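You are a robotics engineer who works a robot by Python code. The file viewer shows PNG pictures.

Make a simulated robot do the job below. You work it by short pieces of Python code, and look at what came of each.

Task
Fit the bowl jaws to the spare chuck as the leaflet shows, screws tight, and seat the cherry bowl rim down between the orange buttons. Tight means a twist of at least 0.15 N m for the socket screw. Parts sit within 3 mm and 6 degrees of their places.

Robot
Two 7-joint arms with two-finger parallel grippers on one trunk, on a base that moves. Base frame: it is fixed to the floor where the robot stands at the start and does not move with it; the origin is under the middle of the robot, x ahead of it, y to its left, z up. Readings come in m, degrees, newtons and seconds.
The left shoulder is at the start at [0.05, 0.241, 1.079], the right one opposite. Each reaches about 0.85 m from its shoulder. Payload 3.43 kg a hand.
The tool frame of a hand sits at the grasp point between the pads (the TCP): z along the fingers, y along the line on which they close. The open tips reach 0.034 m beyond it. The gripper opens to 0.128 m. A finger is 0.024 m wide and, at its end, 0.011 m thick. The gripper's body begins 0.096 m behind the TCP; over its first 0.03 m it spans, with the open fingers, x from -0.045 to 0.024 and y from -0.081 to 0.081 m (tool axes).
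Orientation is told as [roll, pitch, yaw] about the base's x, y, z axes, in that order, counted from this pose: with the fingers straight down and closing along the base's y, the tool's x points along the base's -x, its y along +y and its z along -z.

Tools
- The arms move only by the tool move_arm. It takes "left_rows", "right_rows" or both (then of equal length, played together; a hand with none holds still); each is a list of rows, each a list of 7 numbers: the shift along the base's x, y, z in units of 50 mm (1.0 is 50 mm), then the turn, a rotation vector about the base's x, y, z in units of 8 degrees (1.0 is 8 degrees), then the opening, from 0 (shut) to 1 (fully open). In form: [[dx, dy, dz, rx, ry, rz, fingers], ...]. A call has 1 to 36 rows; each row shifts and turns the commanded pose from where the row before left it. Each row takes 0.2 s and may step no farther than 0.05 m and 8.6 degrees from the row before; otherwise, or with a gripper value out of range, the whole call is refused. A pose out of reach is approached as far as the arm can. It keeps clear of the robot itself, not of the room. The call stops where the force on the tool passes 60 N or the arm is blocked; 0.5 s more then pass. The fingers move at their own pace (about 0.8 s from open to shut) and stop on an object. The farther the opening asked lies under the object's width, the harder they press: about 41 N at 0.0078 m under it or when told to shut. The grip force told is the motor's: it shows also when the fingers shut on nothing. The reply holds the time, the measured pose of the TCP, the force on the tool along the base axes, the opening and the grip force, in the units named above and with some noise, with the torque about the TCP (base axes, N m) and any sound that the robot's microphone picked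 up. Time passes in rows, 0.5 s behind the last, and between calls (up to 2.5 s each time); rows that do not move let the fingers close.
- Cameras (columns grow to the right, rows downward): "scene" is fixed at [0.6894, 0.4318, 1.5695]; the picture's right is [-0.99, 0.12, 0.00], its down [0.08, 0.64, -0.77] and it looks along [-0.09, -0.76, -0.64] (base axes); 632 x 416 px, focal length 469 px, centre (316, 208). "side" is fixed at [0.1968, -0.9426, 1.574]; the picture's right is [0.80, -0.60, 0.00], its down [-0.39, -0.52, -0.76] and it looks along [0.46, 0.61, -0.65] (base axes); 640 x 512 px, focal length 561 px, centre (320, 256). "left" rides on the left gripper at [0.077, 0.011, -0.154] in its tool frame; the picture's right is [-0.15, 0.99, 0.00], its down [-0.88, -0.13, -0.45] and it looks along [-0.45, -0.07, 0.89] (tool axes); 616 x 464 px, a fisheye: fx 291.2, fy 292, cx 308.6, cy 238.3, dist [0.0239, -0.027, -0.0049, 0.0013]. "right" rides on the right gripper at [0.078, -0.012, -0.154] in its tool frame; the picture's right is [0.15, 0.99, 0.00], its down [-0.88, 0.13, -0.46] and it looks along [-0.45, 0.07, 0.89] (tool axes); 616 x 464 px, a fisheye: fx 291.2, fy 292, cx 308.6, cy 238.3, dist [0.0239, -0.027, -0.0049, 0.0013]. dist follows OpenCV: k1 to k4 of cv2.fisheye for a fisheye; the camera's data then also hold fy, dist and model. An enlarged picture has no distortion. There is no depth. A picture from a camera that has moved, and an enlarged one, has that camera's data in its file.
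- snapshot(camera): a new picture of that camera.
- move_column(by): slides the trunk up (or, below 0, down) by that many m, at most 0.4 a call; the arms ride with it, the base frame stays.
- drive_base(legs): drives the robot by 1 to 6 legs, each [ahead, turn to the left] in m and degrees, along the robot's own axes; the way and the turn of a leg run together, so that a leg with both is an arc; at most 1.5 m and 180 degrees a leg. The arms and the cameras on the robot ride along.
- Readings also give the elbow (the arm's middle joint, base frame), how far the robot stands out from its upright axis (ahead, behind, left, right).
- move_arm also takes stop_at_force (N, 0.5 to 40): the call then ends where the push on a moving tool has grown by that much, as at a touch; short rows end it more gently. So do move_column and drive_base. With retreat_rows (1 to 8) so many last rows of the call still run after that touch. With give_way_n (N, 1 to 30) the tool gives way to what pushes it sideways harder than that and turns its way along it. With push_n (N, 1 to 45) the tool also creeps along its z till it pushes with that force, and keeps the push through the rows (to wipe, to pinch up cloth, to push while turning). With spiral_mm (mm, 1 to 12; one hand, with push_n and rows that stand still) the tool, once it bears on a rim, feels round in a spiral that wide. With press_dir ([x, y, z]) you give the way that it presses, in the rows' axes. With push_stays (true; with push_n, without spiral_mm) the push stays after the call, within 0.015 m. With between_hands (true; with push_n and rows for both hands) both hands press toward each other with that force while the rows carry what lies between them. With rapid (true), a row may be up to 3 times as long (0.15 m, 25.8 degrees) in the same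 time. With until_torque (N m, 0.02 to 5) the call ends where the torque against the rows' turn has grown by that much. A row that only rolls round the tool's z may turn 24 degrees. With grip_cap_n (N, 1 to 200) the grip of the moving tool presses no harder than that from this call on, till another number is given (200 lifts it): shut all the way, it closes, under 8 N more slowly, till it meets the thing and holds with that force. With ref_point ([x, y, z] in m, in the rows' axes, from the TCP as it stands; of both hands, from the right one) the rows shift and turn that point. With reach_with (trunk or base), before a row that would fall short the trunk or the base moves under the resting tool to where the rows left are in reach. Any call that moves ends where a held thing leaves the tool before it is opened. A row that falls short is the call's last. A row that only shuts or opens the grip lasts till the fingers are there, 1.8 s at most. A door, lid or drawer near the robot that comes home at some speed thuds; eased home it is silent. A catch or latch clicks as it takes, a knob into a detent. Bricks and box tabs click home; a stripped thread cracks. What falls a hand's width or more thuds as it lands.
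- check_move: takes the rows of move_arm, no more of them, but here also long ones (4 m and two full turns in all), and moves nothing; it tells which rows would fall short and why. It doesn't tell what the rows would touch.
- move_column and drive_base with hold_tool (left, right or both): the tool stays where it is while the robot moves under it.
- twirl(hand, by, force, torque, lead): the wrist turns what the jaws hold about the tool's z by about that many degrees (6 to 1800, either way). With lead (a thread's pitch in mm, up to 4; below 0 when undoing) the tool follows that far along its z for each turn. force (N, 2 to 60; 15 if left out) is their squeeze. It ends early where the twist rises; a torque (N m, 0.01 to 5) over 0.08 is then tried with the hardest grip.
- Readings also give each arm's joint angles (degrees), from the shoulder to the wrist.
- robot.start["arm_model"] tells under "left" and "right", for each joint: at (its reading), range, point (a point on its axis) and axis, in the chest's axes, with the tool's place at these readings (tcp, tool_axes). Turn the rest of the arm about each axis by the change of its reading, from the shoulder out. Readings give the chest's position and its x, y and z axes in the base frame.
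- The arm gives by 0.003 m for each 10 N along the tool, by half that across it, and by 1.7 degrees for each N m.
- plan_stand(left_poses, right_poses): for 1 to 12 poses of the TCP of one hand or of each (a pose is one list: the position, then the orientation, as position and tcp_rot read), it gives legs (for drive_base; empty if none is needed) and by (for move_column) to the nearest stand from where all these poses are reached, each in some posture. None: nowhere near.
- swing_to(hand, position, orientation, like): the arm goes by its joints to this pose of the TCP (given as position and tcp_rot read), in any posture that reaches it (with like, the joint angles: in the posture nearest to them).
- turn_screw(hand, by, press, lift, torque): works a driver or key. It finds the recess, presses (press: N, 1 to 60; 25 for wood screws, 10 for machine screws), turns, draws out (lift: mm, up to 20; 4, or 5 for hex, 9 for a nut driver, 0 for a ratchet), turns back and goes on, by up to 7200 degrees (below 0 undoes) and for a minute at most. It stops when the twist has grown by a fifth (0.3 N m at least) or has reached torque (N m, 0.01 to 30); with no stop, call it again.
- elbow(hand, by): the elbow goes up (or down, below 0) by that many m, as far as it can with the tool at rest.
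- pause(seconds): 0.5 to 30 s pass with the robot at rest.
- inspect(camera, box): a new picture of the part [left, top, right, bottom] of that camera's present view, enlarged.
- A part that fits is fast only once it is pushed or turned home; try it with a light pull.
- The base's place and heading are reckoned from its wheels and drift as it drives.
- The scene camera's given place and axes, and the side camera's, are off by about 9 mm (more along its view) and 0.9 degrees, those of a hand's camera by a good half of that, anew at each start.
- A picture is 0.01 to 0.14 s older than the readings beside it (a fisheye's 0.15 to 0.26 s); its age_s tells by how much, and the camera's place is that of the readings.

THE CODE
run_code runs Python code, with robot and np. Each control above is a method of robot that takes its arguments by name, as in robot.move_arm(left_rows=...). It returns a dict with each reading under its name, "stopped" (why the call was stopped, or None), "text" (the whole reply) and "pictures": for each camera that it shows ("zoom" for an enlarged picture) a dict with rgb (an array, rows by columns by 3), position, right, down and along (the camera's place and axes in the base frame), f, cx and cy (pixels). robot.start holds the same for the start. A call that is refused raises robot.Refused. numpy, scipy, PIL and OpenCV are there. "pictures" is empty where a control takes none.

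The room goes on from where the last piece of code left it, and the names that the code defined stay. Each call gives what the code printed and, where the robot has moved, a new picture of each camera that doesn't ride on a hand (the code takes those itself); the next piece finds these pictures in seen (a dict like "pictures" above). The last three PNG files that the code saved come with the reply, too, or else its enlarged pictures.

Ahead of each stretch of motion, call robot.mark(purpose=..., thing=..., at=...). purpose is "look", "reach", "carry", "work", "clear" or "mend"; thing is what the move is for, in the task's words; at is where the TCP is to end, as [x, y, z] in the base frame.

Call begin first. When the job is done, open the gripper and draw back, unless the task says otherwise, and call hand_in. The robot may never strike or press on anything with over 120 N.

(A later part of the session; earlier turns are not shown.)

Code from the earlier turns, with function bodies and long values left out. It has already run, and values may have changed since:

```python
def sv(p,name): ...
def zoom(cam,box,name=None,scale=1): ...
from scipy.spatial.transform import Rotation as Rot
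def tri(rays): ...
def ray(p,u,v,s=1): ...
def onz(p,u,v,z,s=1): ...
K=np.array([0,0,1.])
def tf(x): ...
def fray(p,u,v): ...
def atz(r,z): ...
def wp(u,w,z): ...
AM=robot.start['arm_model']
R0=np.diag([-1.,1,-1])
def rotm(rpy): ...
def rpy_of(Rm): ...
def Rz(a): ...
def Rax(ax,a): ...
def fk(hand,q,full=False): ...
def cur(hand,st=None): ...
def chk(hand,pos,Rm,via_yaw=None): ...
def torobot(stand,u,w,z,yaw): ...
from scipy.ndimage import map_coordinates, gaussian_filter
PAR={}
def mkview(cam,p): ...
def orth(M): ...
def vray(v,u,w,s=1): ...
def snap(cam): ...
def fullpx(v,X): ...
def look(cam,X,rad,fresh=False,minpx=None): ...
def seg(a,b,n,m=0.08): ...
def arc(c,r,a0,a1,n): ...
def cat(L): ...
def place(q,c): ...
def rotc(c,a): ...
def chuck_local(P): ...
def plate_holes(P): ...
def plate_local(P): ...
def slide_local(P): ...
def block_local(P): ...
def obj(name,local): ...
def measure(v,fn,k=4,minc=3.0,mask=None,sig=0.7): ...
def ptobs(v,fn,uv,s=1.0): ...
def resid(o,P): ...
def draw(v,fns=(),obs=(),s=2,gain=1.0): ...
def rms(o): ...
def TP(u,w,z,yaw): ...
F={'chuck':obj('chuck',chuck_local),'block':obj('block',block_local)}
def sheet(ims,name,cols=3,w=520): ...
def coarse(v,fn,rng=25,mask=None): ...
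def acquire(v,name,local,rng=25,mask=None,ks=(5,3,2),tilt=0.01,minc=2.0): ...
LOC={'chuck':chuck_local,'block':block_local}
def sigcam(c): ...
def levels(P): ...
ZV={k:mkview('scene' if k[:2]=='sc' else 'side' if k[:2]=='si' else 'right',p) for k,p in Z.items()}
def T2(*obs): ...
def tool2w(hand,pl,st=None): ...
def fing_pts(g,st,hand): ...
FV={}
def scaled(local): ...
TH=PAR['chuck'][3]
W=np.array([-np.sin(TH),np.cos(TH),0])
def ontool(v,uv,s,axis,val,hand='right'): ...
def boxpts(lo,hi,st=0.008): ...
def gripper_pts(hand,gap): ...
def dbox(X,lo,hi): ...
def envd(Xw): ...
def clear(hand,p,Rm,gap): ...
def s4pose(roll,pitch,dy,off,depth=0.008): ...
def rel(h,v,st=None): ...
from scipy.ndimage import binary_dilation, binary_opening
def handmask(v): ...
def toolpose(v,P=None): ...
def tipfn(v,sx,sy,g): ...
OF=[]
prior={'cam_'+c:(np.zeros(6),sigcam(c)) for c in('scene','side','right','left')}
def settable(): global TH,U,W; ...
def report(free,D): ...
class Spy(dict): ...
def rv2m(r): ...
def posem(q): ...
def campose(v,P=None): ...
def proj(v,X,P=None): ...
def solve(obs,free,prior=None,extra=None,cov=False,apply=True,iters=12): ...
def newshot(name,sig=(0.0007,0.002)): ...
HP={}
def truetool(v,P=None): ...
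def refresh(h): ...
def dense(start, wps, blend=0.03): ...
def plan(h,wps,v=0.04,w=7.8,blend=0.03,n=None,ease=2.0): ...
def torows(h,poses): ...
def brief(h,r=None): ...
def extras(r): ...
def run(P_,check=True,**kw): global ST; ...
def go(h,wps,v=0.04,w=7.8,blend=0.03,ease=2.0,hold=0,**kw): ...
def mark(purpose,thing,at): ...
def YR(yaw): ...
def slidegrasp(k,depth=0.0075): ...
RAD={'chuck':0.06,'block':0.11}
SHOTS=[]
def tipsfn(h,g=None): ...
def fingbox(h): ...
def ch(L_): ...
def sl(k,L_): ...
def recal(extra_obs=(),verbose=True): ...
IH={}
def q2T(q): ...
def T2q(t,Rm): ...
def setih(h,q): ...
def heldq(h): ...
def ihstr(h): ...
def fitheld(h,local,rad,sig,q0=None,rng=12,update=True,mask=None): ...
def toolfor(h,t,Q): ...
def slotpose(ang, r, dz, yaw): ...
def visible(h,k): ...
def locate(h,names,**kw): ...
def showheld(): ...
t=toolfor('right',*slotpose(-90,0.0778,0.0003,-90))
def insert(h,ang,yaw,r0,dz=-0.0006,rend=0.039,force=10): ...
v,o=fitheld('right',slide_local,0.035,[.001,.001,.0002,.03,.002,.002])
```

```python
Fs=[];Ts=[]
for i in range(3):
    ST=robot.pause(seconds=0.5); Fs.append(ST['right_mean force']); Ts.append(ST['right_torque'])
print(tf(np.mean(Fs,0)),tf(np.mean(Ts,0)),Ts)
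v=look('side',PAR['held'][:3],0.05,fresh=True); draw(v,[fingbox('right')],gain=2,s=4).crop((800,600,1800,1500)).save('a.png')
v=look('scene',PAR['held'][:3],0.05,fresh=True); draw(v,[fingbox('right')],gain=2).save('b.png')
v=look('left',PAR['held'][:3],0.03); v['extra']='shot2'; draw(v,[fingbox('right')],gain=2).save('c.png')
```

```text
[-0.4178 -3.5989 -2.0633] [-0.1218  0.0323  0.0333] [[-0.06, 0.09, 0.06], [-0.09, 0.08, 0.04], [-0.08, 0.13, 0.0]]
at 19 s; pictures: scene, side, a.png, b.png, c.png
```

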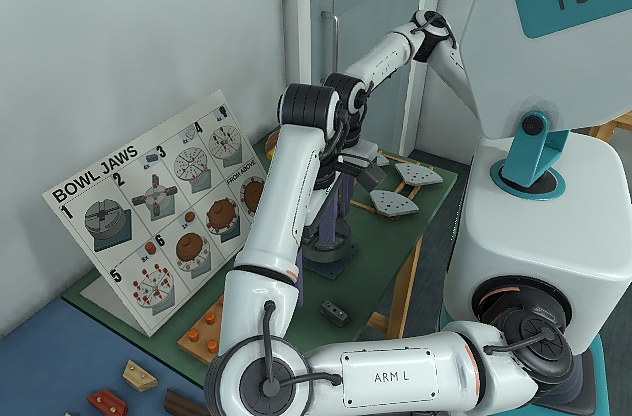

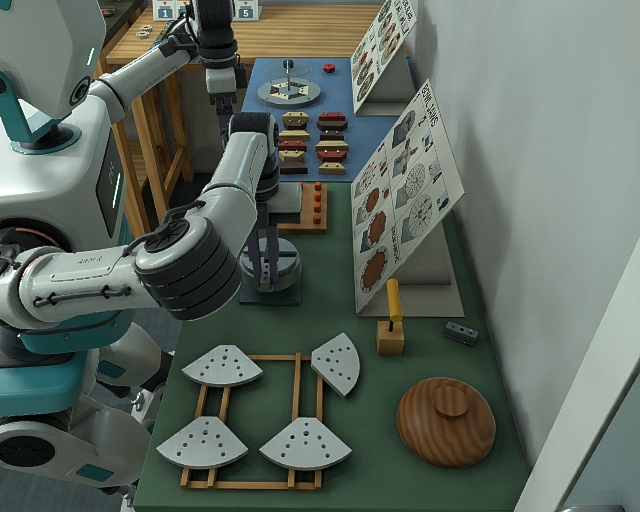

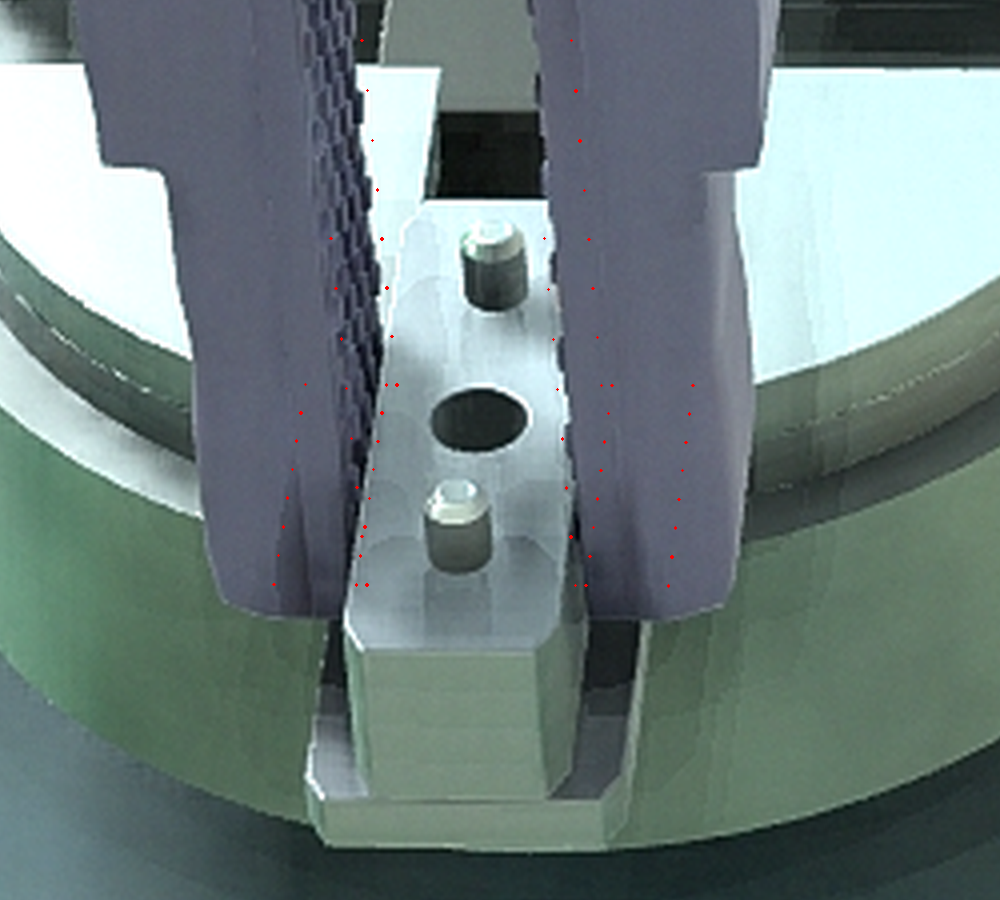

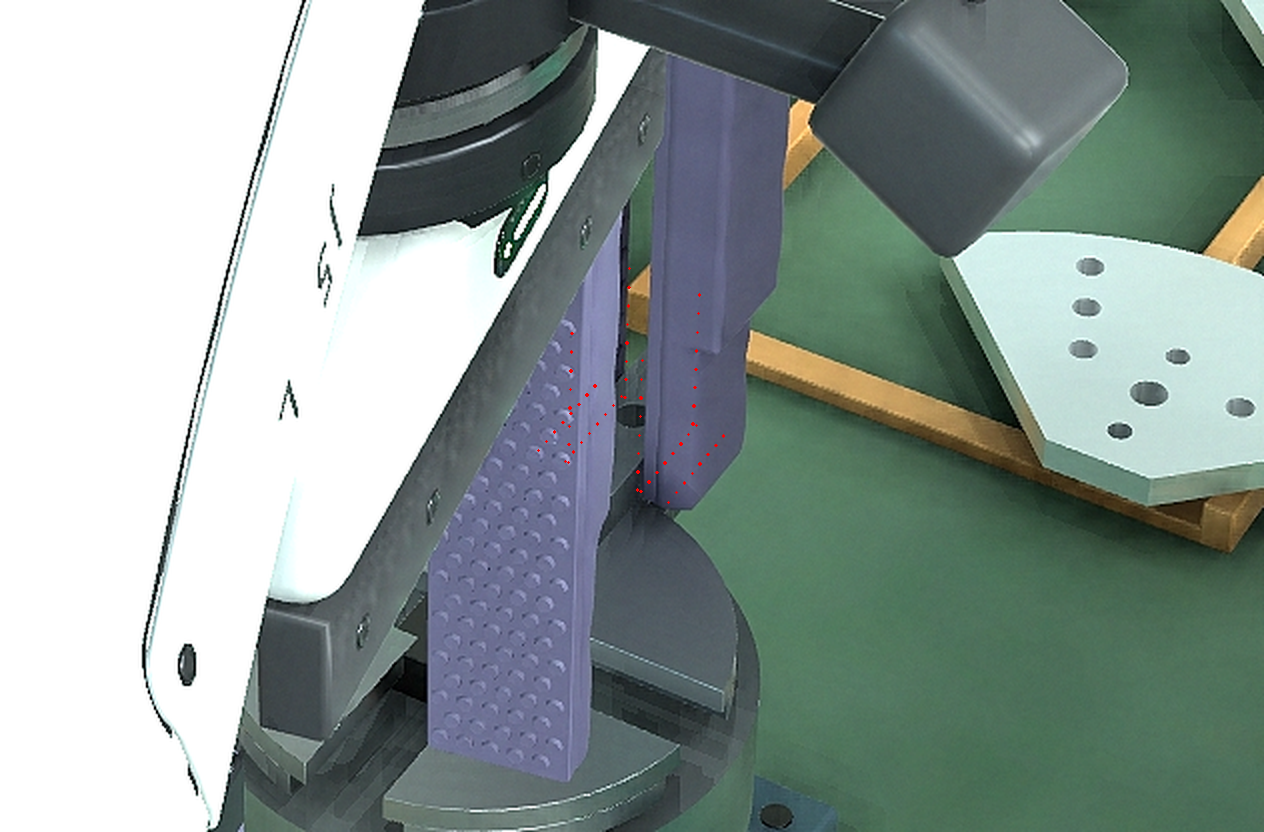

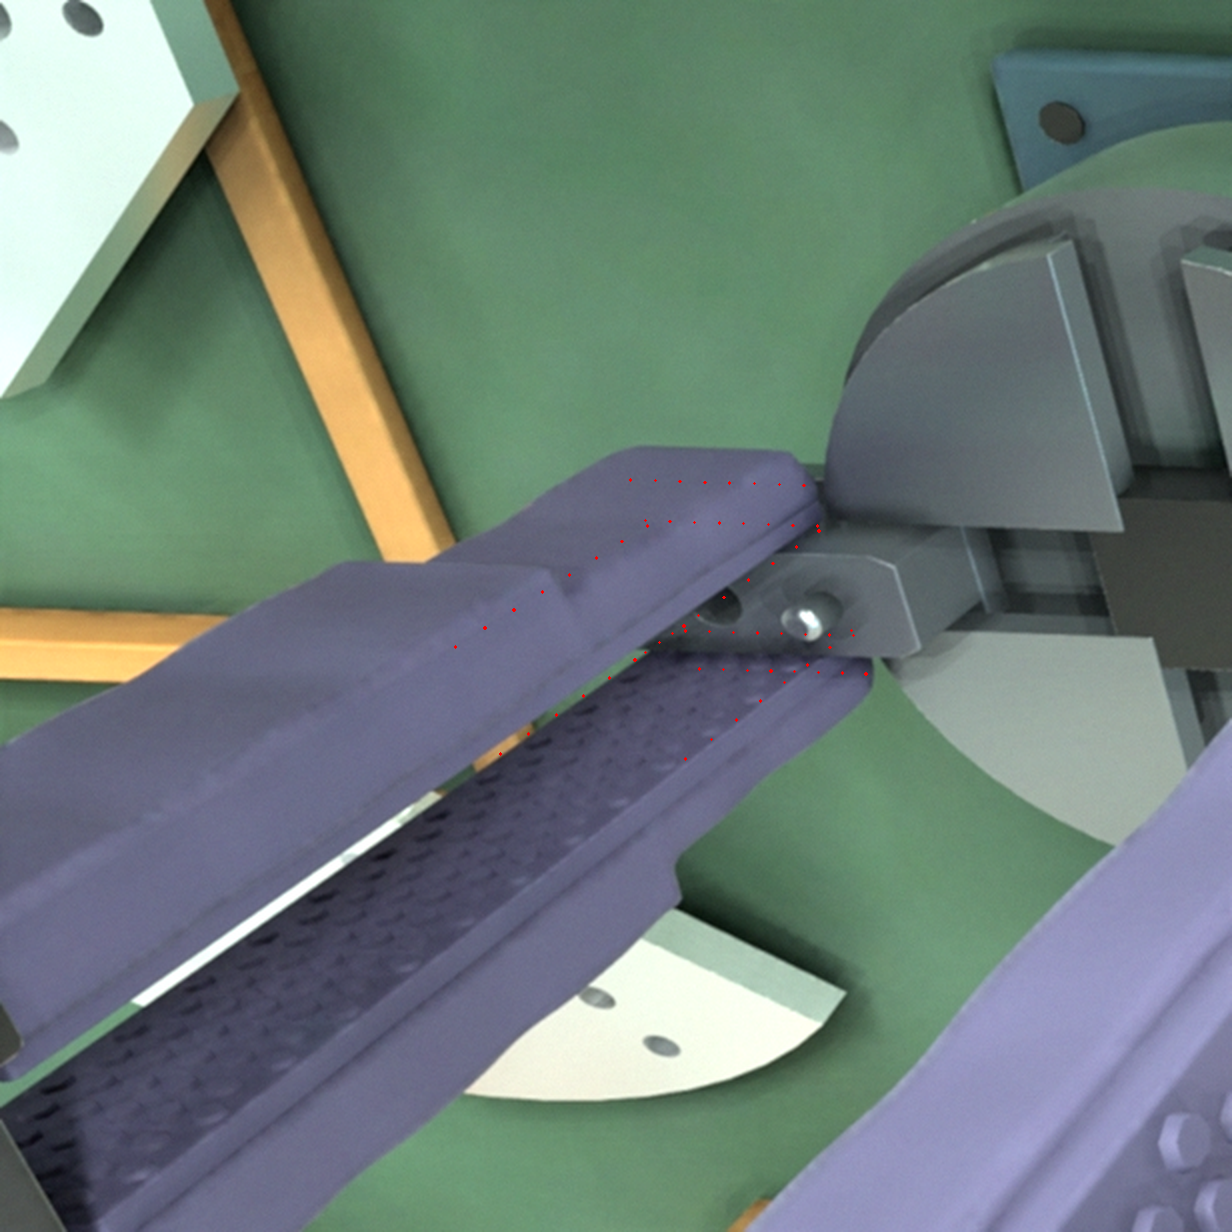

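```python
vs=locate('right',['chuck','pA','pD','s1'],keep=True)
vsd=look('side',PAR['held'][:3],0.05,fresh=True); vsc=look('scene',PAR['held'][:3],0.05,fresh=True)
hp=HP['right']; locate('left',['s1','s2','chuck','block','pA'],keep=True); vl=look('left',PAR['held'][:3],0.03); vl['extra']=SHOTS[-1]['name']
vr=look('right',PAR['held'][:3],0.035); vr['extra']=SHOTS[-2]['name']
def tt(x): return (x-hp[0])@hp[1]*1000
def ont(v,uv,s,ax,val):
    o,d=vray(v,uv[0],uv[1],s); o=(o-hp[0])@hp[1]; d=d@hp[1]; return (o+d*(val-o[ax])/d[ax])*1000
for nm,a,b in [('-u finger',(824,508),(487,395)),('+u finger',(870,660),(786,442))]:
    x,e=tri([vray(vl,*a,2),vray(vr,*b,2)]); print(nm,tt(x),e[0]*2000,'over chuck top',(x[2]-PAR['chuck'][2])*1000)
print('side',[ont(vsd,(x+800,620+600),4,0,-0.0118) for x in(335,595)])
print('scene',ont(vsc,(648,503),2,0,0.0118))
draw(vr,gain=2.5).save('a.png')
```

```text
shot8 corr [ 0.72  0.79 -0.01  2.28  0.67 -0.36] sd [0.07 0.06 0.08 0.3  0.3  0.14] {'chuck': ((137, 0.32), 0.31), 'pA': ((48, 0.15), 0.26), 'pD': ((89, 0.14), 0.2)} 
  tool [0.6278 0.091  0.9586] [  0.2157  -1.0375 -90.0471] reading-tool [-1.16 -1.65  0.38]
shot9 corr [ 0.38 -0.31  0.19 -1.23 -1.92  1.13] sd [0.11 0.11 0.07 0.31 0.31 0.09] {'s1': ((54, 0.11), 0.26), 's2': ((54, 0.08), 0.22), 'chuck': ((98, 0.29), 0.43), 'block': ((62, 0.08), 0.08), 'pA': ((170, 0.19), 0.19)} 
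  tool [0.5414 0.3356 1.0606] [-0.0982 -0.0157 10.5603] reading-tool [-0.17 -0.97  0.71]
-u finger [10.01   -9.4933 37.8398] 0.1393721765255272 over chuck top -1.6154773838406022
+u finger [14.0751  9.074  29.71  ] 3.7871522041509653 over chuck top 6.509198484698331
side [array([-11.8   , -10.5084,  37.3235]), array([-11.8   ,   9.1105,  37.2237])]
scene [ 11.8    -10.4851  36.016 ]
at 19 s; pictures: a.png
```

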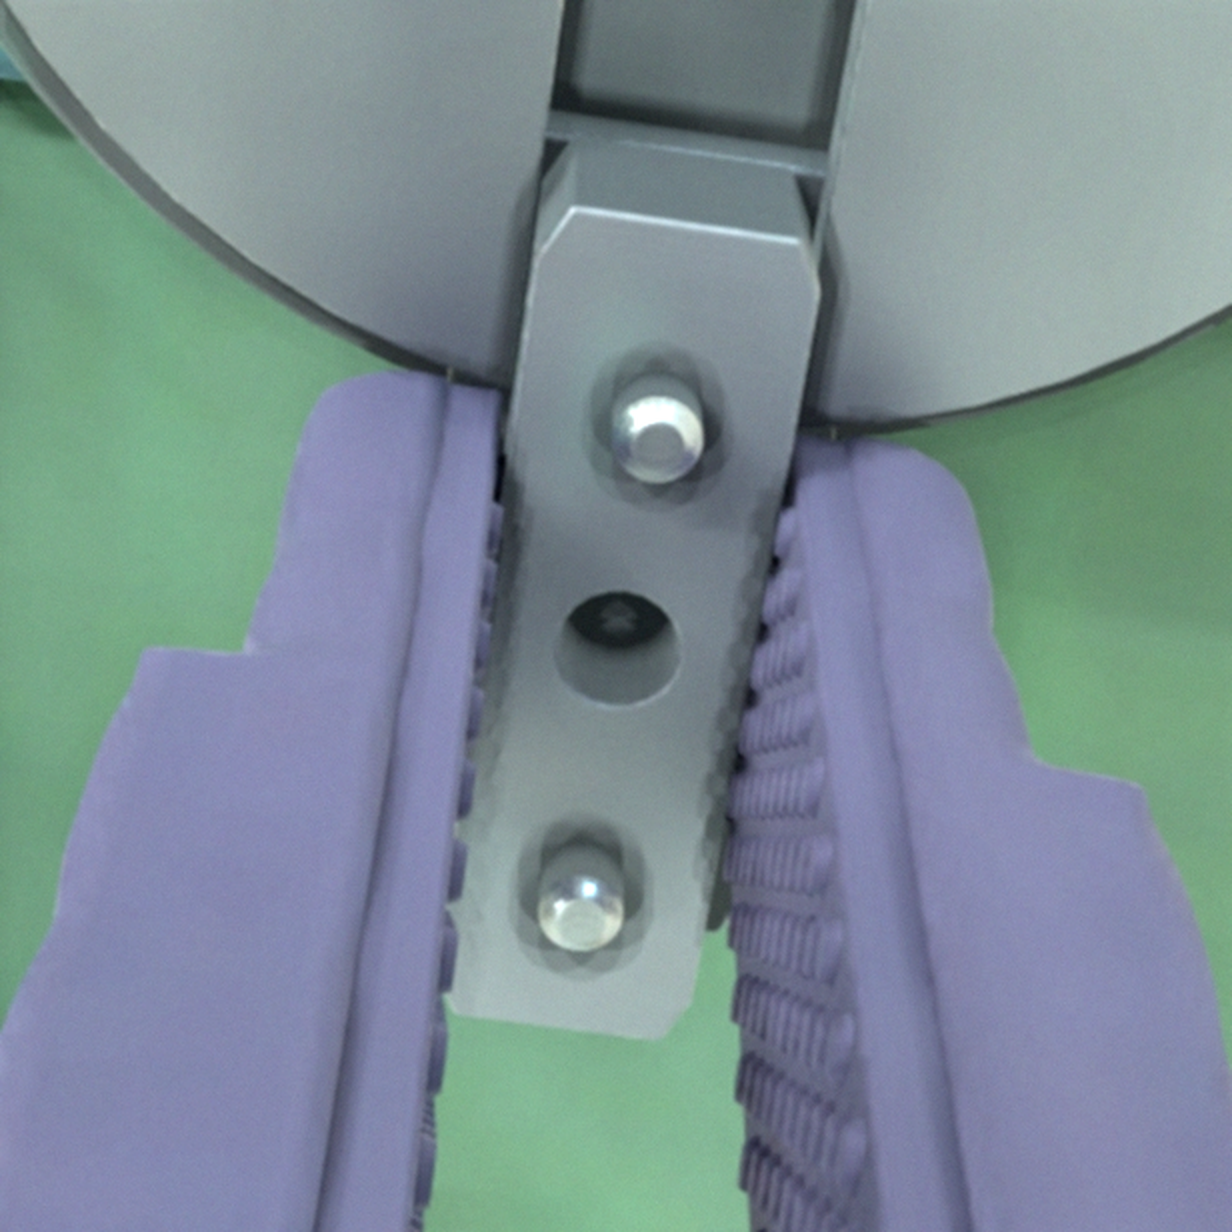

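```python
def tipfn2(v,sx,sy,g):
    def fn(P):
        p,Rm=truetool(v,P); return p+Rm@np.array([sx*P['fing'][0],sy*(g/2+P['fing'][2]),P['fing'][1]])
    return fn
g=0.0157
OF+= [ptobs(vr,tipfn2(vr,1,-1,g),np.array([501,391])/2,s=1),ptobs(vr,tipfn2(vr,1,1,g),np.array([799,437])/2,s=1),
      ptobs(vl,tipfn2(vr,1,-1,g),np.array([824,508])/2,s=3),ptobs(vsc,tipfn2(vr,1,-1,g),np.array([648,503])/2,s=2),
      ptobs(vsd,tipfn2(vr,-1,-1,g),np.array([345+800,620+600])/4,s=1.5),ptobs(vsd,tipfn2(vr,-1,1,g),np.array([590+800,620+600])/4,s=1.5)]
prior['fing']=(np.array([.012,.034,0.0008]),np.array([.0004,.0001,.0006]))
recal()
print([resid(o,PAR).round(1) for o in OF])
HP['right']=truetool(vr)
v,o=fitheld('right',slide_local,0.035,[.003,.003,.0002,.03,.002,.002],q0=T2q(*slotpose(-90,0.0608,-0.0003,-90))) if False else (None,None)
print('tips over chuck top',(HP['right'][0][2]-0.034-PAR['chuck'][2])*1000)
```

```text
-37.638106254701064
chuck [0.6272 0.1502 0.9246] 0.0 [0. 0.] sd [0.45 0.45 0.56 1.63]
block [0.6671 0.3902 0.8654] -0.02 [0. 0.] sd [0.52 0.55 0.56 1.66]
pA [ 0.5682 -0.0437  0.8694] -90.6 [0. 0.] sd [0.49 0.51 0.56 1.64]
pB [ 0.5601 -0.1799  0.8694] -90.03 [0. 0.] sd [0.58 0.59 0.56 1.66]
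pC [ 0.7041 -0.1799  0.8693] -90.01 [0. 0.] sd [0.67 0.49 0.56 1.66]
pD [ 0.7346 -0.0455  0.8677] -0.14 [7.2007 9.2978] sd [0.58 0.45 0.56 1.66 0.58 0.62]
s1 [0.5293 0.2776 0.8694] -11.92 [0. 0.] sd [0.51 0.45 0.56 1.78]
s2 [0.5542 0.4304 0.8694] -13.84 [0. 0.] sd [0.62 0.49 0.56 1.84]
s3 [0.6472 0.0164 0.8692] -7.43 [0. 0.] sd [0.49 0.46 0.56 1.78]
s4 [0.9602 0.0209 0.8693] -27.25 [0. 0.] sd [0.68 0.56 0.57 3.17]
cam_scene [ 6.32 -5.72 12.88 -7.03 -4.46 -3.54] sd [1.21 0.55 0.52 0.23 1.25 1.06]
cam_side [ 3.88 -0.92 -1.61  7.53 -8.67  1.13] sd [1.34 0.57 0.52 0.21 1.24 1.06]
cam_right [ 1.3   2.05 -2.22  5.93  6.59 -4.72] sd [0.4  0.42 0.5  1.1  1.24 1.49]
cam_left [ 0.37  0.76  0.34 -6.81  3.26 -4.34] sd [0.53 0.52 0.57 1.7  1.79 1.55]
fing [11.68 34.    1.16] sd [0.09 0.1  0.08]
m_left [  77.4    11.07 -154.04] sd [0.44 0.43 0.44]
m_right [  77.7   -11.71 -154.01] sd [0.39 0.39 0.44]
shot8 [-0.42  0.24 -0.37  1.29  0.83 -0.91] sd [0.4  0.4  0.35 1.12 1.13 1.27]
r0 [ 2.4  -0.26  0.28 -0.45 -0.16  3.43] sd [0.69 0.76 0.36 1.1  1.16 1.27]
shot9 [ 0.34 -0.36  0.01 -1.2  -1.4   1.01] sd [0.49 0.47 0.48 1.63 1.7  1.55]
shot4 [-0.14 -0.25  0.05  3.78  1.37  0.89] sd [0.41 0.4  0.35 1.12 1.12 1.26]
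r1 [-0.96 -0.43 -0.23  2.47 -1.42 -0.11] sd [0.6  0.59 0.35 1.1  1.11 1.26]
shot1 [-0.45  0.35 -0.94  1.45 -0.43 -0.26] sd [0.53 0.53 0.35 1.14 1.12 1.27]
shot2 [ 0.62 -0.3  -0.07 -1.13 -0.97  0.78] sd [0.49 0.47 0.48 1.63 1.7  1.55]
shot5 [ 0.19  0.39  1.18  0.11 -0.98  0.9 ] sd [0.41 0.4  0.35 1.12 1.12 1.26]
l1 [-0.91  0.21 -0.29 -0.82 -1.69  0.36] sd [0.49 0.47 0.48 1.64 1.71 1.55]
[array([ 0.5, -1. ]), array([-0.2, -0.1]), array([-0.3,  0.3]), array([2.1, 1. ]), array([-0.1, -0. ]), array([-0.6, -0.8]), array([-0.5, -0.5]), array([1.5, 0.6]), array([-0.4,  0.6]), array([-0.6, -0.7]), array([0.2, 4. ]), array([-2.4, -1.9]), array([2.7, 0.5]), array([1.2, 0.8])]
tips over chuck top -0.24647058244531284
at 19 s; pictures: none, as the robot has not moved
```

```python
p0,Rm=HP['right']; Rt=YR(-90); g=p0+K*0.003-W*0.0005
mark('mend','jaw slide',g)
run({'right':[(p0,Rm,0.17),(g,Rt,0.17),(g,Rt,0.17),(g,Rt,0),(g,Rt,0),(g,Rt,0),(g,Rt,0)]})
vs=locate('right',['chuck','pA','pD','s1'],keep=False)
def slide_full(P):
    L_=[slide_local(P)]+[arc([x,0,0.0047],0.0025,0,360,0) for x in()]
    return cat(L_)
v,o=fitheld('right',slide_local,0.035,[.002,.001,.0004,.03,.03,.03],q0=T2q(*slotpose(-90,0.0608,-0.0006,-90))); showheld()
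draw(v,[obj('held',slide_local),F['chuck']],gain=2.5).save('a.png')
vsd=look('side',PAR['held'][:3],0.05,fresh=True); draw(vsd,[obj('held',slide_local),fingbox('right')],gain=2,s=4).crop((800,600,1800,1500)).save('b.png')
```

```text
> right joints allow a turn about the tool's z of: [200.0, -170.0]
right tf [0.6266 0.0887 0.9625] rot [0.0, 0.5, -127.9] F [0.54, -0.49, 0.21] T [-0.05, -0.07, -0.02] gap 0.0157 40.5 q [117.9, 32.8, -99.1, 111.9, -66.0, 87.1, -2.6] chest z 1.0797
  miss mm [0.65 1.26 0.42] deg [ 0.34 -0.29 -0.18]
shot10 corr [-0.65  0.7   0.25  0.23 -0.53  0.11] sd [0.22 0.07 0.09 0.33 1.08 0.32] {'chuck': ((149, 0.41), 0.46), 'pD': ((85, 0.19), 0.19)} 
  tool [0.6269 0.0904 0.962 ] [  0.0413   0.4732 -90.1775] reading-tool [-0.25 -1.68  0.49]
held (33, 0.35) (33, 0.25) move mm [-0.54 -0.62  0.15] deg [-0.12  1.9  -1.81] sd [ 0.06  0.11  0.32  1.47 10.58 12.49]
inhand [-1.89 -0.24 28.12] rot [0.22 2.13 0.06]
held rel chuck [ -0.5352 -61.4236   9.2544] yaw -90.12100366749877 tilt(u,w) [ 2.6036 -0.2721]
at 22 s; pictures: scene, side, a.png, b.png
```

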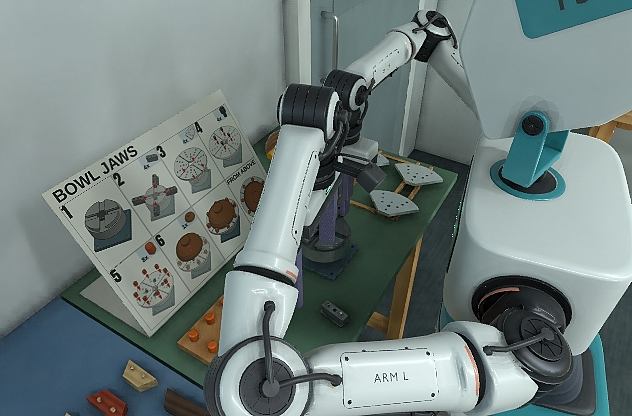

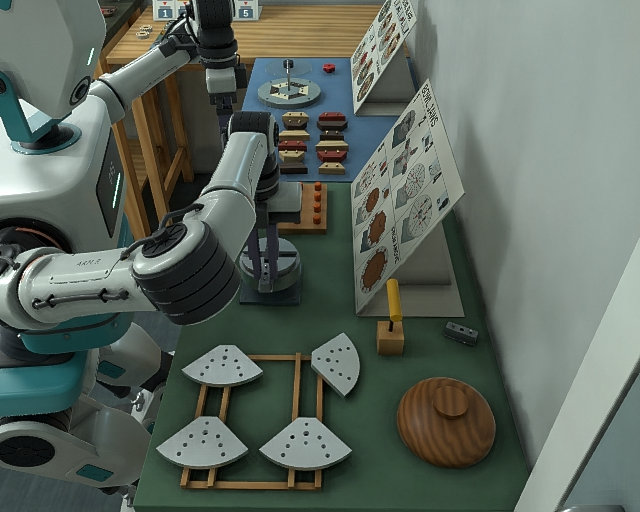

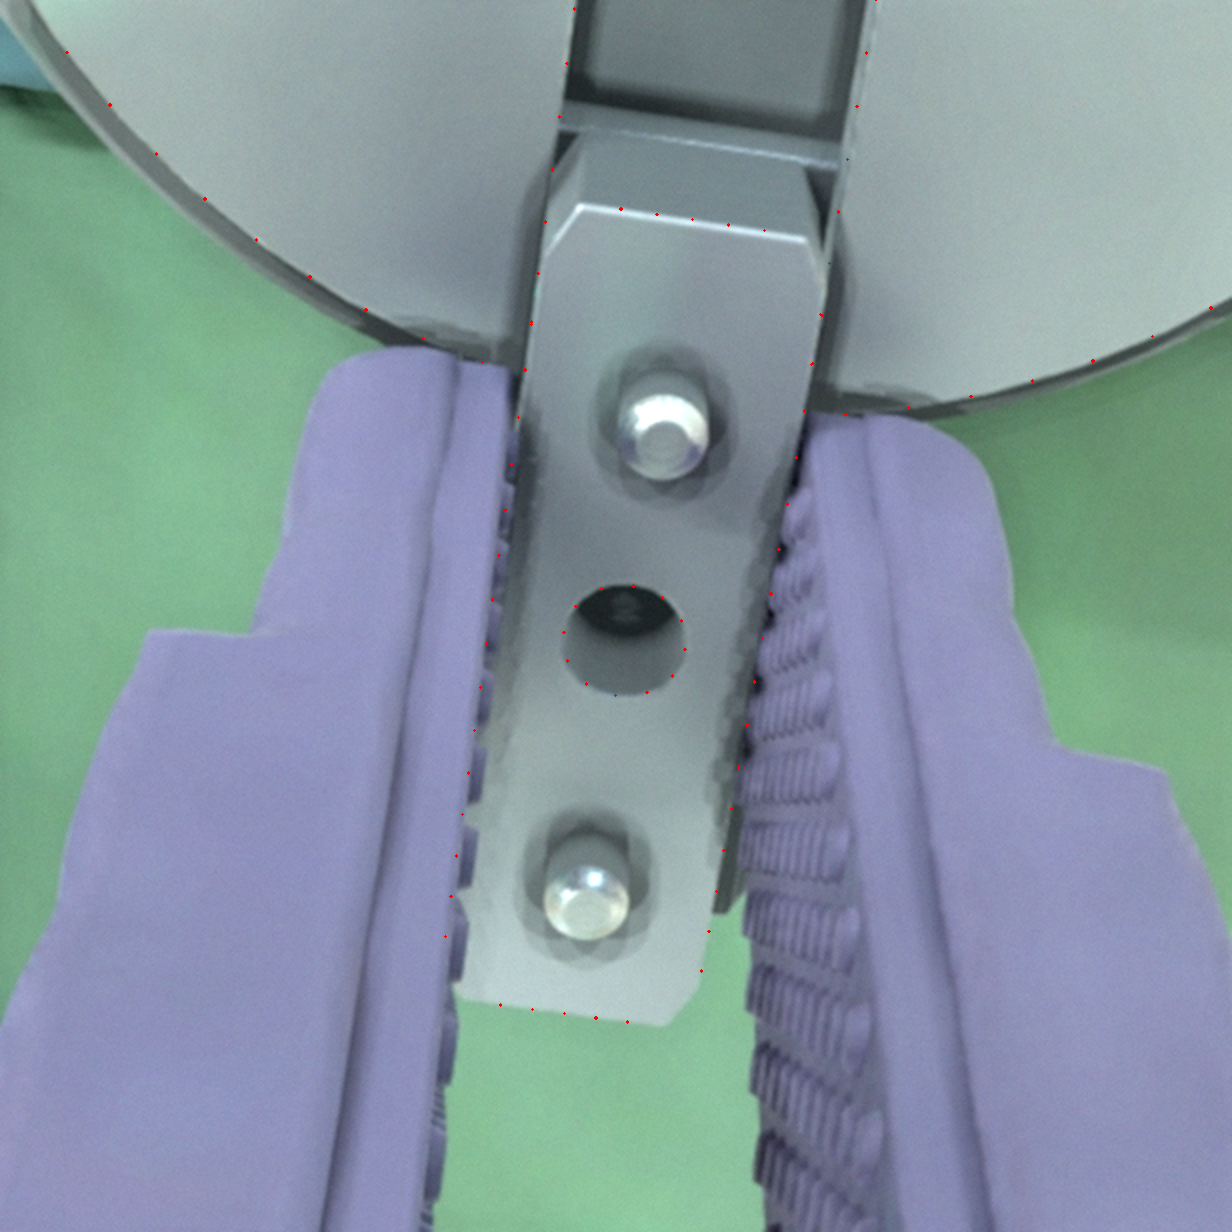

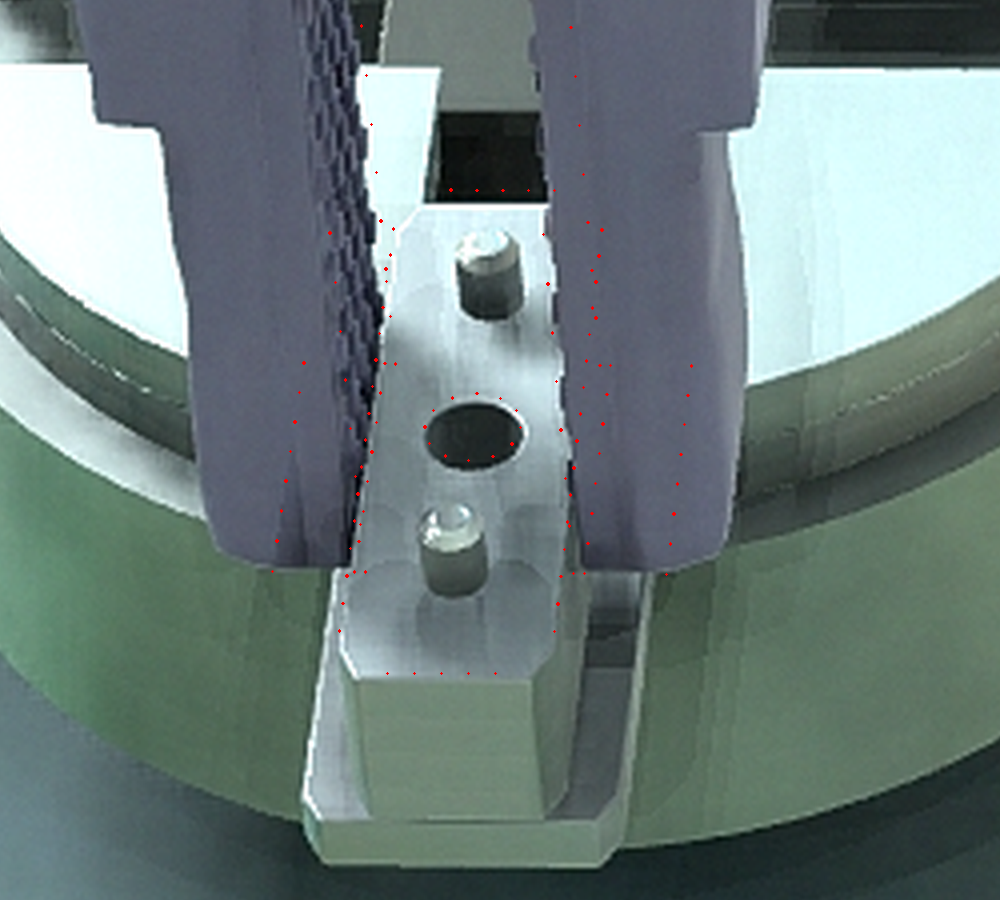

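```python
def purplemask(v):
    im=gaussian_filter(v['rgb'].astype(float),(1.5,1.5,0)); pm=(im[...,2]>im[...,1]*1.12+1)&(im[...,0]>im[...,1]*0.93)
    pm=binary_dilation(binary_opening(pm,iterations=3),iterations=3); H,Wd=pm.shape
    return lambda X,p: ~pm[np.clip(p[:,1].astype(int),0,H-1),np.clip(p[:,0].astype(int),0,Wd-1)]
o2=acquire(vsd,'held',slide_local,rng=4,mask=purplemask(vsd)); q0=PAR['held'].copy()
P,D=solve([o,o2],{'held':None},{'held':(q0,np.array([.002,.002,.002,.03,.03,.03]))},cov=True); print(rms(o),rms(o2),D); showheld()
setih('right',PAR['held']); print(ihstr('right'))
r0=-(PAR['held'][:3]-PAR['chuck'][:3])@W
insert('right',-90,-90,r0,dz=-0.0005,force=12)
vs=locate('right',['chuck','pA','pD','s1'],keep=False)
v,o=fitheld('right',slide_local,0.035,[.001,.001,.0002,.03,.004,.004]); showheld()
draw(v,[obj('held',slide_local),F['chuck']],gain=2.5).save('a.png')
```

```text
(33, 0.43) (40, 0.36) {'held': array([0.    , 0.    , 0.    , 0.0013, 0.0075, 0.0098])}
held rel chuck [ -0.49   -61.7177   8.5022] yaw -90.1383624998386 tilt(u,w) [ 2.0537 -0.2002]
inhand [-2.19 -0.19 28.87] rot [0.15 1.58 0.04]
  > right joints allow a turn about the tool's z of: [210.0, -170.0]
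right tf [0.6272 0.1116 0.9631] rot [-0.1, -1.6, -127.6] F [-0.22, -2.39, 2.88] T [-0.06, 0.03, -0.04] gap 0.0157 40.9 q [117.4, 27.0, -98.9, 107.7, -65.6, 88.2, -1.5] chest z 1.0797
  miss mm [-0.67 -1.05 -1.55] deg [ 0.1  -0.11  0.1 ]
shot11 corr [ 0.27 -0.16  1.01 -0.7   1.07 -0.18] sd [0.36 0.35 0.13 1.81 1.8  0.61] {'chuck': ((139, 0.29), 0.3)} 
  tool [0.627  0.1132 0.9622] [ -0.1473  -1.5074 -89.944 ] reading-tool [ 0.14 -1.63  0.93]
held (33, 0.26) (33, 0.37) move mm [0.01 0.04 0.13] deg [ 0.03 -0.   -0.03] sd [0.04 0.07 0.17 1.46 3.13 3.45]
inhand [-2.16 -0.18 28.73] rot [0.18 1.6  0.07]
held rel chuck [ -0.4165 -39.8424   8.8811] yaw -89.87510082638936 tilt(u,w) [ 0.0922 -0.0342]
at 25 s; pictures: scene, side, a.png
```

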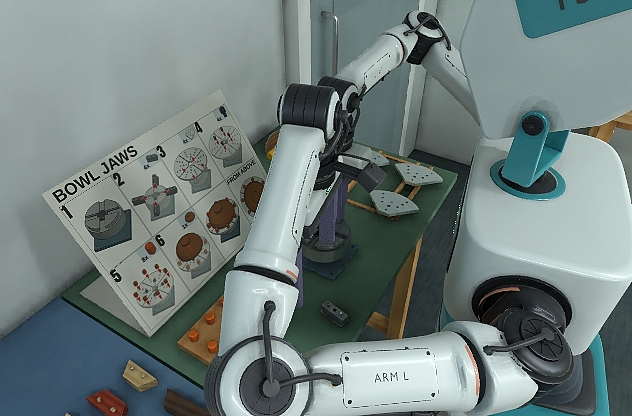

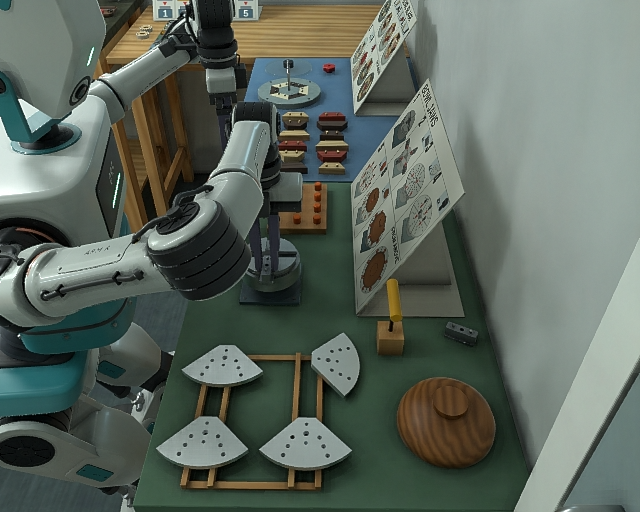

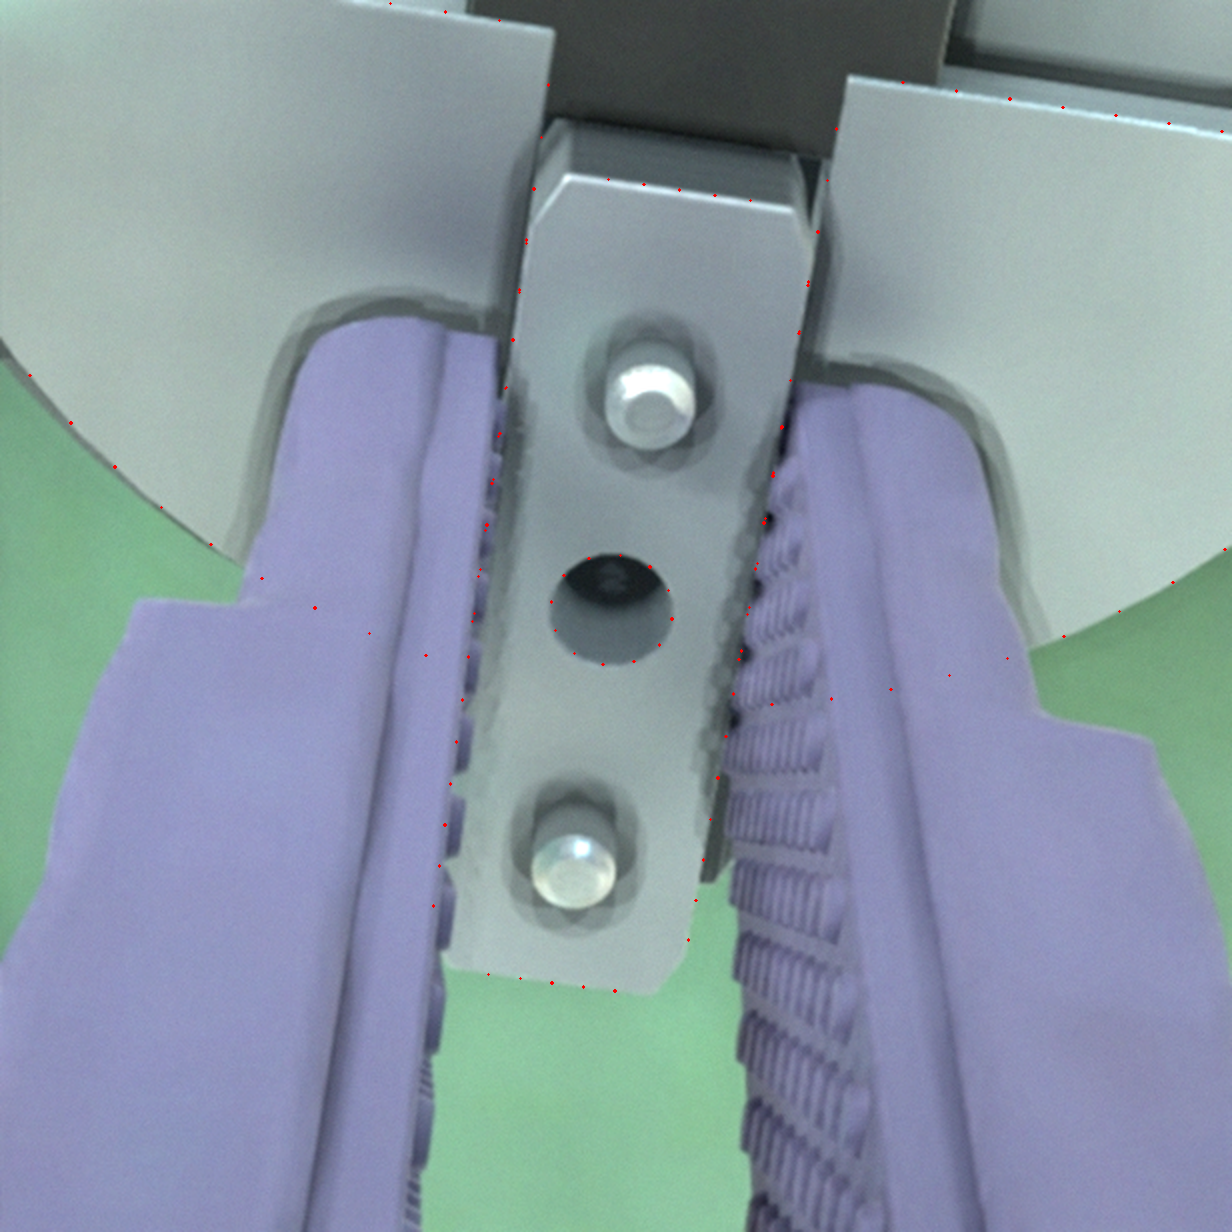

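```python
p0,Rm=HP['right']; g=p0+W*0.0015+K*0.0004
mark('work','jaw slide',g)
run({'right':[(p0+(g-p0)*f,Rm,0) for f in(0.5,1,1,1)]})
print(tf(np.array(ST['right_mean force'])))
vs=locate('right',['chuck','pA','pD','s1'],keep=False)
v,o=fitheld('right',slide_local,0.035,[.001,.001,.0002,.03,.004,.004]); showheld()
```

```text
> right joints allow a turn about the tool's z of: [210.0, -170.0]
right tf [0.6271 0.1117 0.9631] rot [0.0, -1.6, -127.6] F [-0.59, -4.46, 0.81] T [-0.14, 0.03, -0.03] gap 0.0157 40.8 q [117.4, 26.8, -98.9, 107.7, -65.6, 88.3, -1.4] chest z 1.0797
  miss mm [-0.83 -2.36 -1.24] deg [-0.09  0.08 -0.01]
[ 2.2564 -3.8921  0.81  ]
shot12 corr [ 1.16  0.28  0.91  0.24 -0.94 -0.44] sd [0.36 0.35 0.13 1.81 1.8  0.62] {'chuck': ((138, 0.32), 0.32)} 
  tool [0.627  0.1134 0.9622] [ -0.1177  -1.5811 -89.9777] reading-tool [ 0.1  -1.73  0.92]
held (33, 0.16) (33, 0.23) move mm [0.   0.04 0.08] deg [-0.01  0.03 -0.06] sd [0.04 0.07 0.17 1.45 3.12 3.45]
inhand [-2.12 -0.18 28.64] rot [0.22 1.66 0.06]
held rel chuck [ -0.4276 -39.6547   8.9814] yaw -89.91995625288644 tilt(u,w) [ 0.0776 -0.0985]
at 26 s; pictures: scene, side, 302_zoom.png, 304_zoom.png
```

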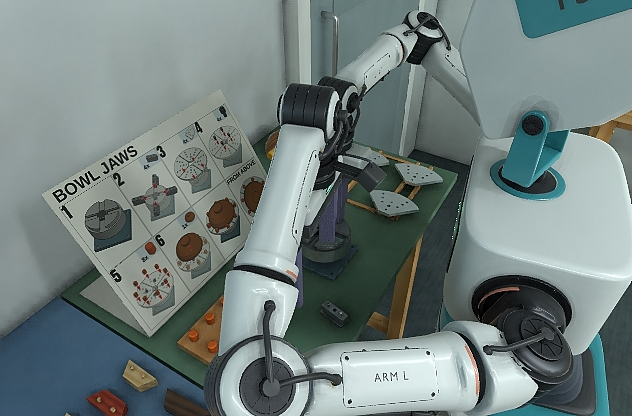

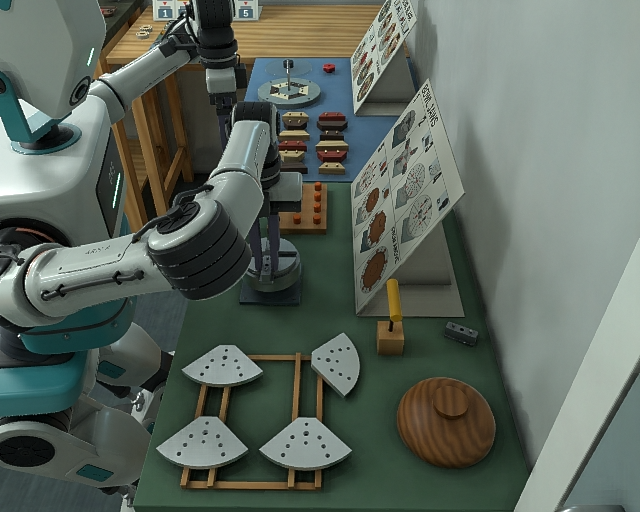

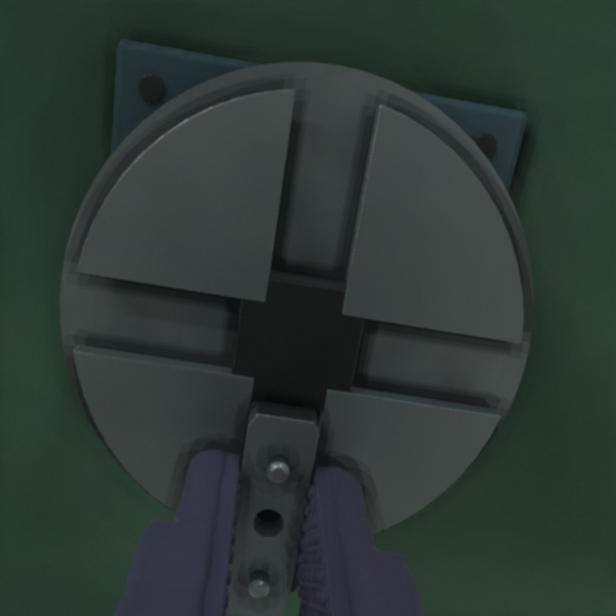

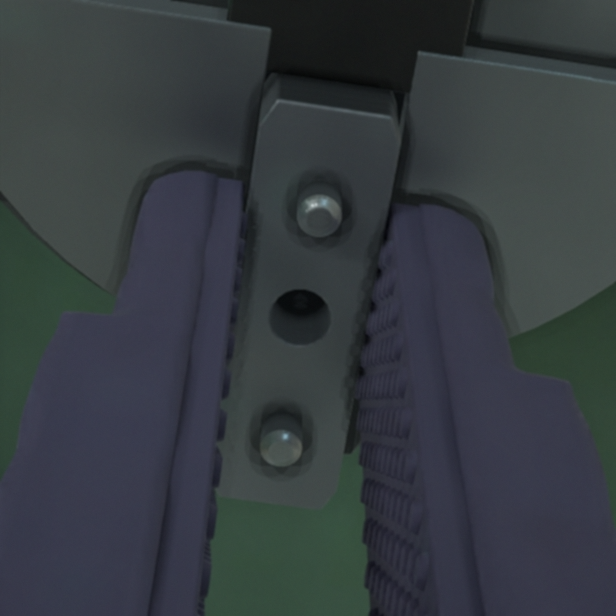

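```python
PAR['j_R']=PAR['held'].copy(); PAR['j_R'][4:]=0
LOC['j_R']=slide_local; RAD['j_R']=0.035
ZS=0.009
def slotpose(ang,r,dz,yaw):
    d=Rz(np.degrees(TH)+ang)[:,0]
    return PAR['chuck'][:3]+d*r+K*(ZS+dz),Rz(np.degrees(TH)+yaw)
_gp=gripper_pts
def gripper_pts(hand,gap):
    G=_gp(hand,gap); G['tip']=boxpts([-.013,-gap/2-.012,0],[.013,gap/2+.012,.034]); return G
def shoulder(h):
    c=np.array(ST['chest position']); A=np.array(ST['chest axes']); return c+np.array(AM[h]['point'][1])@A
sh=shoulder('right'); print(tf(sh),tf(shoulder('left')))
for roll in(5,6.5,8,10):
    for pitch in(0,2,4,6):
        p,Rm=s4pose(roll,pitch,0,-0.022,0.010); c=clear('right',p,Rm,0.034)
        print(roll,pitch,round(np.linalg.norm(p-Rm[:,2]*0.236-sh),3),[(k,round(d*1000)) for k,d in c])
```

```text
[ 0.3288 -0.107   1.0796] [0.2412 0.3673 1.0798]
5 0 0.614 [(('wrist', 'leaf'), 12), (('cam', 'leaf'), 16), (('body', 'leaf'), 21)]
5 2 0.607 [(('wrist', 'leaf'), 8), (('body', 'leaf'), 15), (('cam', 'leaf'), 15)]
5 4 0.6 [(('wrist', 'leaf'), 4), (('body', 'leaf'), 10), (('cam', 'leaf'), 15)]
5 6 0.592 [(('wrist', 'leaf'), 0), (('body', 'leaf'), 5), (('cam', 'leaf'), 16)]
6.5 0 0.61 [(('wrist', 'leaf'), 17), (('body', 'leaf'), 20), (('cam', 'leaf'), 20)]
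6.5 2 0.602 [(('wrist', 'leaf'), 12), (('body', 'leaf'), 15), (('cam', 'leaf'), 20)]
6.5 4 0.595 [(('wrist', 'leaf'), 8), (('body', 'leaf'), 10), (('cam', 'leaf'), 19)]
6.5 6 0.588 [(('wrist', 'leaf'), 4), (('body', 'leaf'), 6), (('cam', 'leaf'), 19)]
8 0 0.606 [(('body', 'leaf'), 20), (('wrist', 'leaf'), 21), (('cam', 'leaf'), 25)]
8 2 0.598 [(('body', 'leaf'), 15), (('wrist', 'leaf'), 16), (('cam', 'leaf'), 24)]
8 4 0.591 [(('body', 'leaf'), 9), (('wrist', 'leaf'), 13), (('cam', 'leaf'), 23)]
8 6 0.583 [(('body', 'leaf'), 4), (('wrist', 'leaf'), 8), (('cam', 'leaf'), 23)]
10 0 0.6 [(('body', 'leaf'), 19), (('wrist', 'leaf'), 26), (('box', 'wall'), 27)]
10 2 0.592 [(('body', 'leaf'), 14), (('wrist', 'leaf'), 22), (('body', 'key'), 29)]
10 4 0.585 [(('body', 'leaf'), 8), (('wrist', 'leaf'), 18), (('body', 'key'), 25)]
10 6 0.578 [(('body', 'leaf'), 4), (('wrist', 'leaf'), 14), (('body', 'key'), 21)]
at 26 s; pictures: none, as the robot has not moved
```

```python
v=dict(FV['left',-1]); v['extra']='r0'
for uv in [(2,319),(140,382),(470,527),(690,624)]:
    print('wall foot',tf(atz(vray(v,*uv,800/616),0.0)))
print('table back',tf(atz(vray(ZV['si_key'],1050,440,2),PAR['s4'][2]-0.02)), 'chuck',tf(PAR['chuck'][:3]))
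# housing, from the present scene picture of the left gripper
ims=[]
for cam,h in(('scene','left'),('side','right')):
    p,Rm=HP[h]; v=look(cam,p+Rm@np.array([0,0,-0.16]),0.13,fresh=True)
    def fn(P,h=h):
        p,Rm=HP[h]; L_=[]
        for x in(-.026,.026):
            for y in(-.067,.067): L_.append(seg([x,y,-.096],[x,y,-.152],8,0))
        for x in(-.026,.026): L_.append(seg([x,-.067,-.152],[x,.067,-.152],14,0))
        for y in(-.067,.067): L_.append(seg([-.026,y,-.152],[.026,y,-.152],8,0))
        for z in(-.17,-.28): L_.append(arc([0,0,z],.043,0,360,30))
        c=cat(L_); return c[0]@Rm.T+p,c[1]
    draw(v,[fn],gain=1.2).save('a.png' if cam=='scene' else 'b.png')
```

```text
wall foot [ 1.0144 -0.09    0.    ]
wall foot [1.0155 0.0084 0.    ]
wall foot [1.0137 0.2561 0.    ]
wall foot [1.0126 0.4328 0.    ]
table back [1.0095 0.0708 0.8493] chuck [0.6272 0.1502 0.9246]
at 26 s; pictures: a.png, b.png
```

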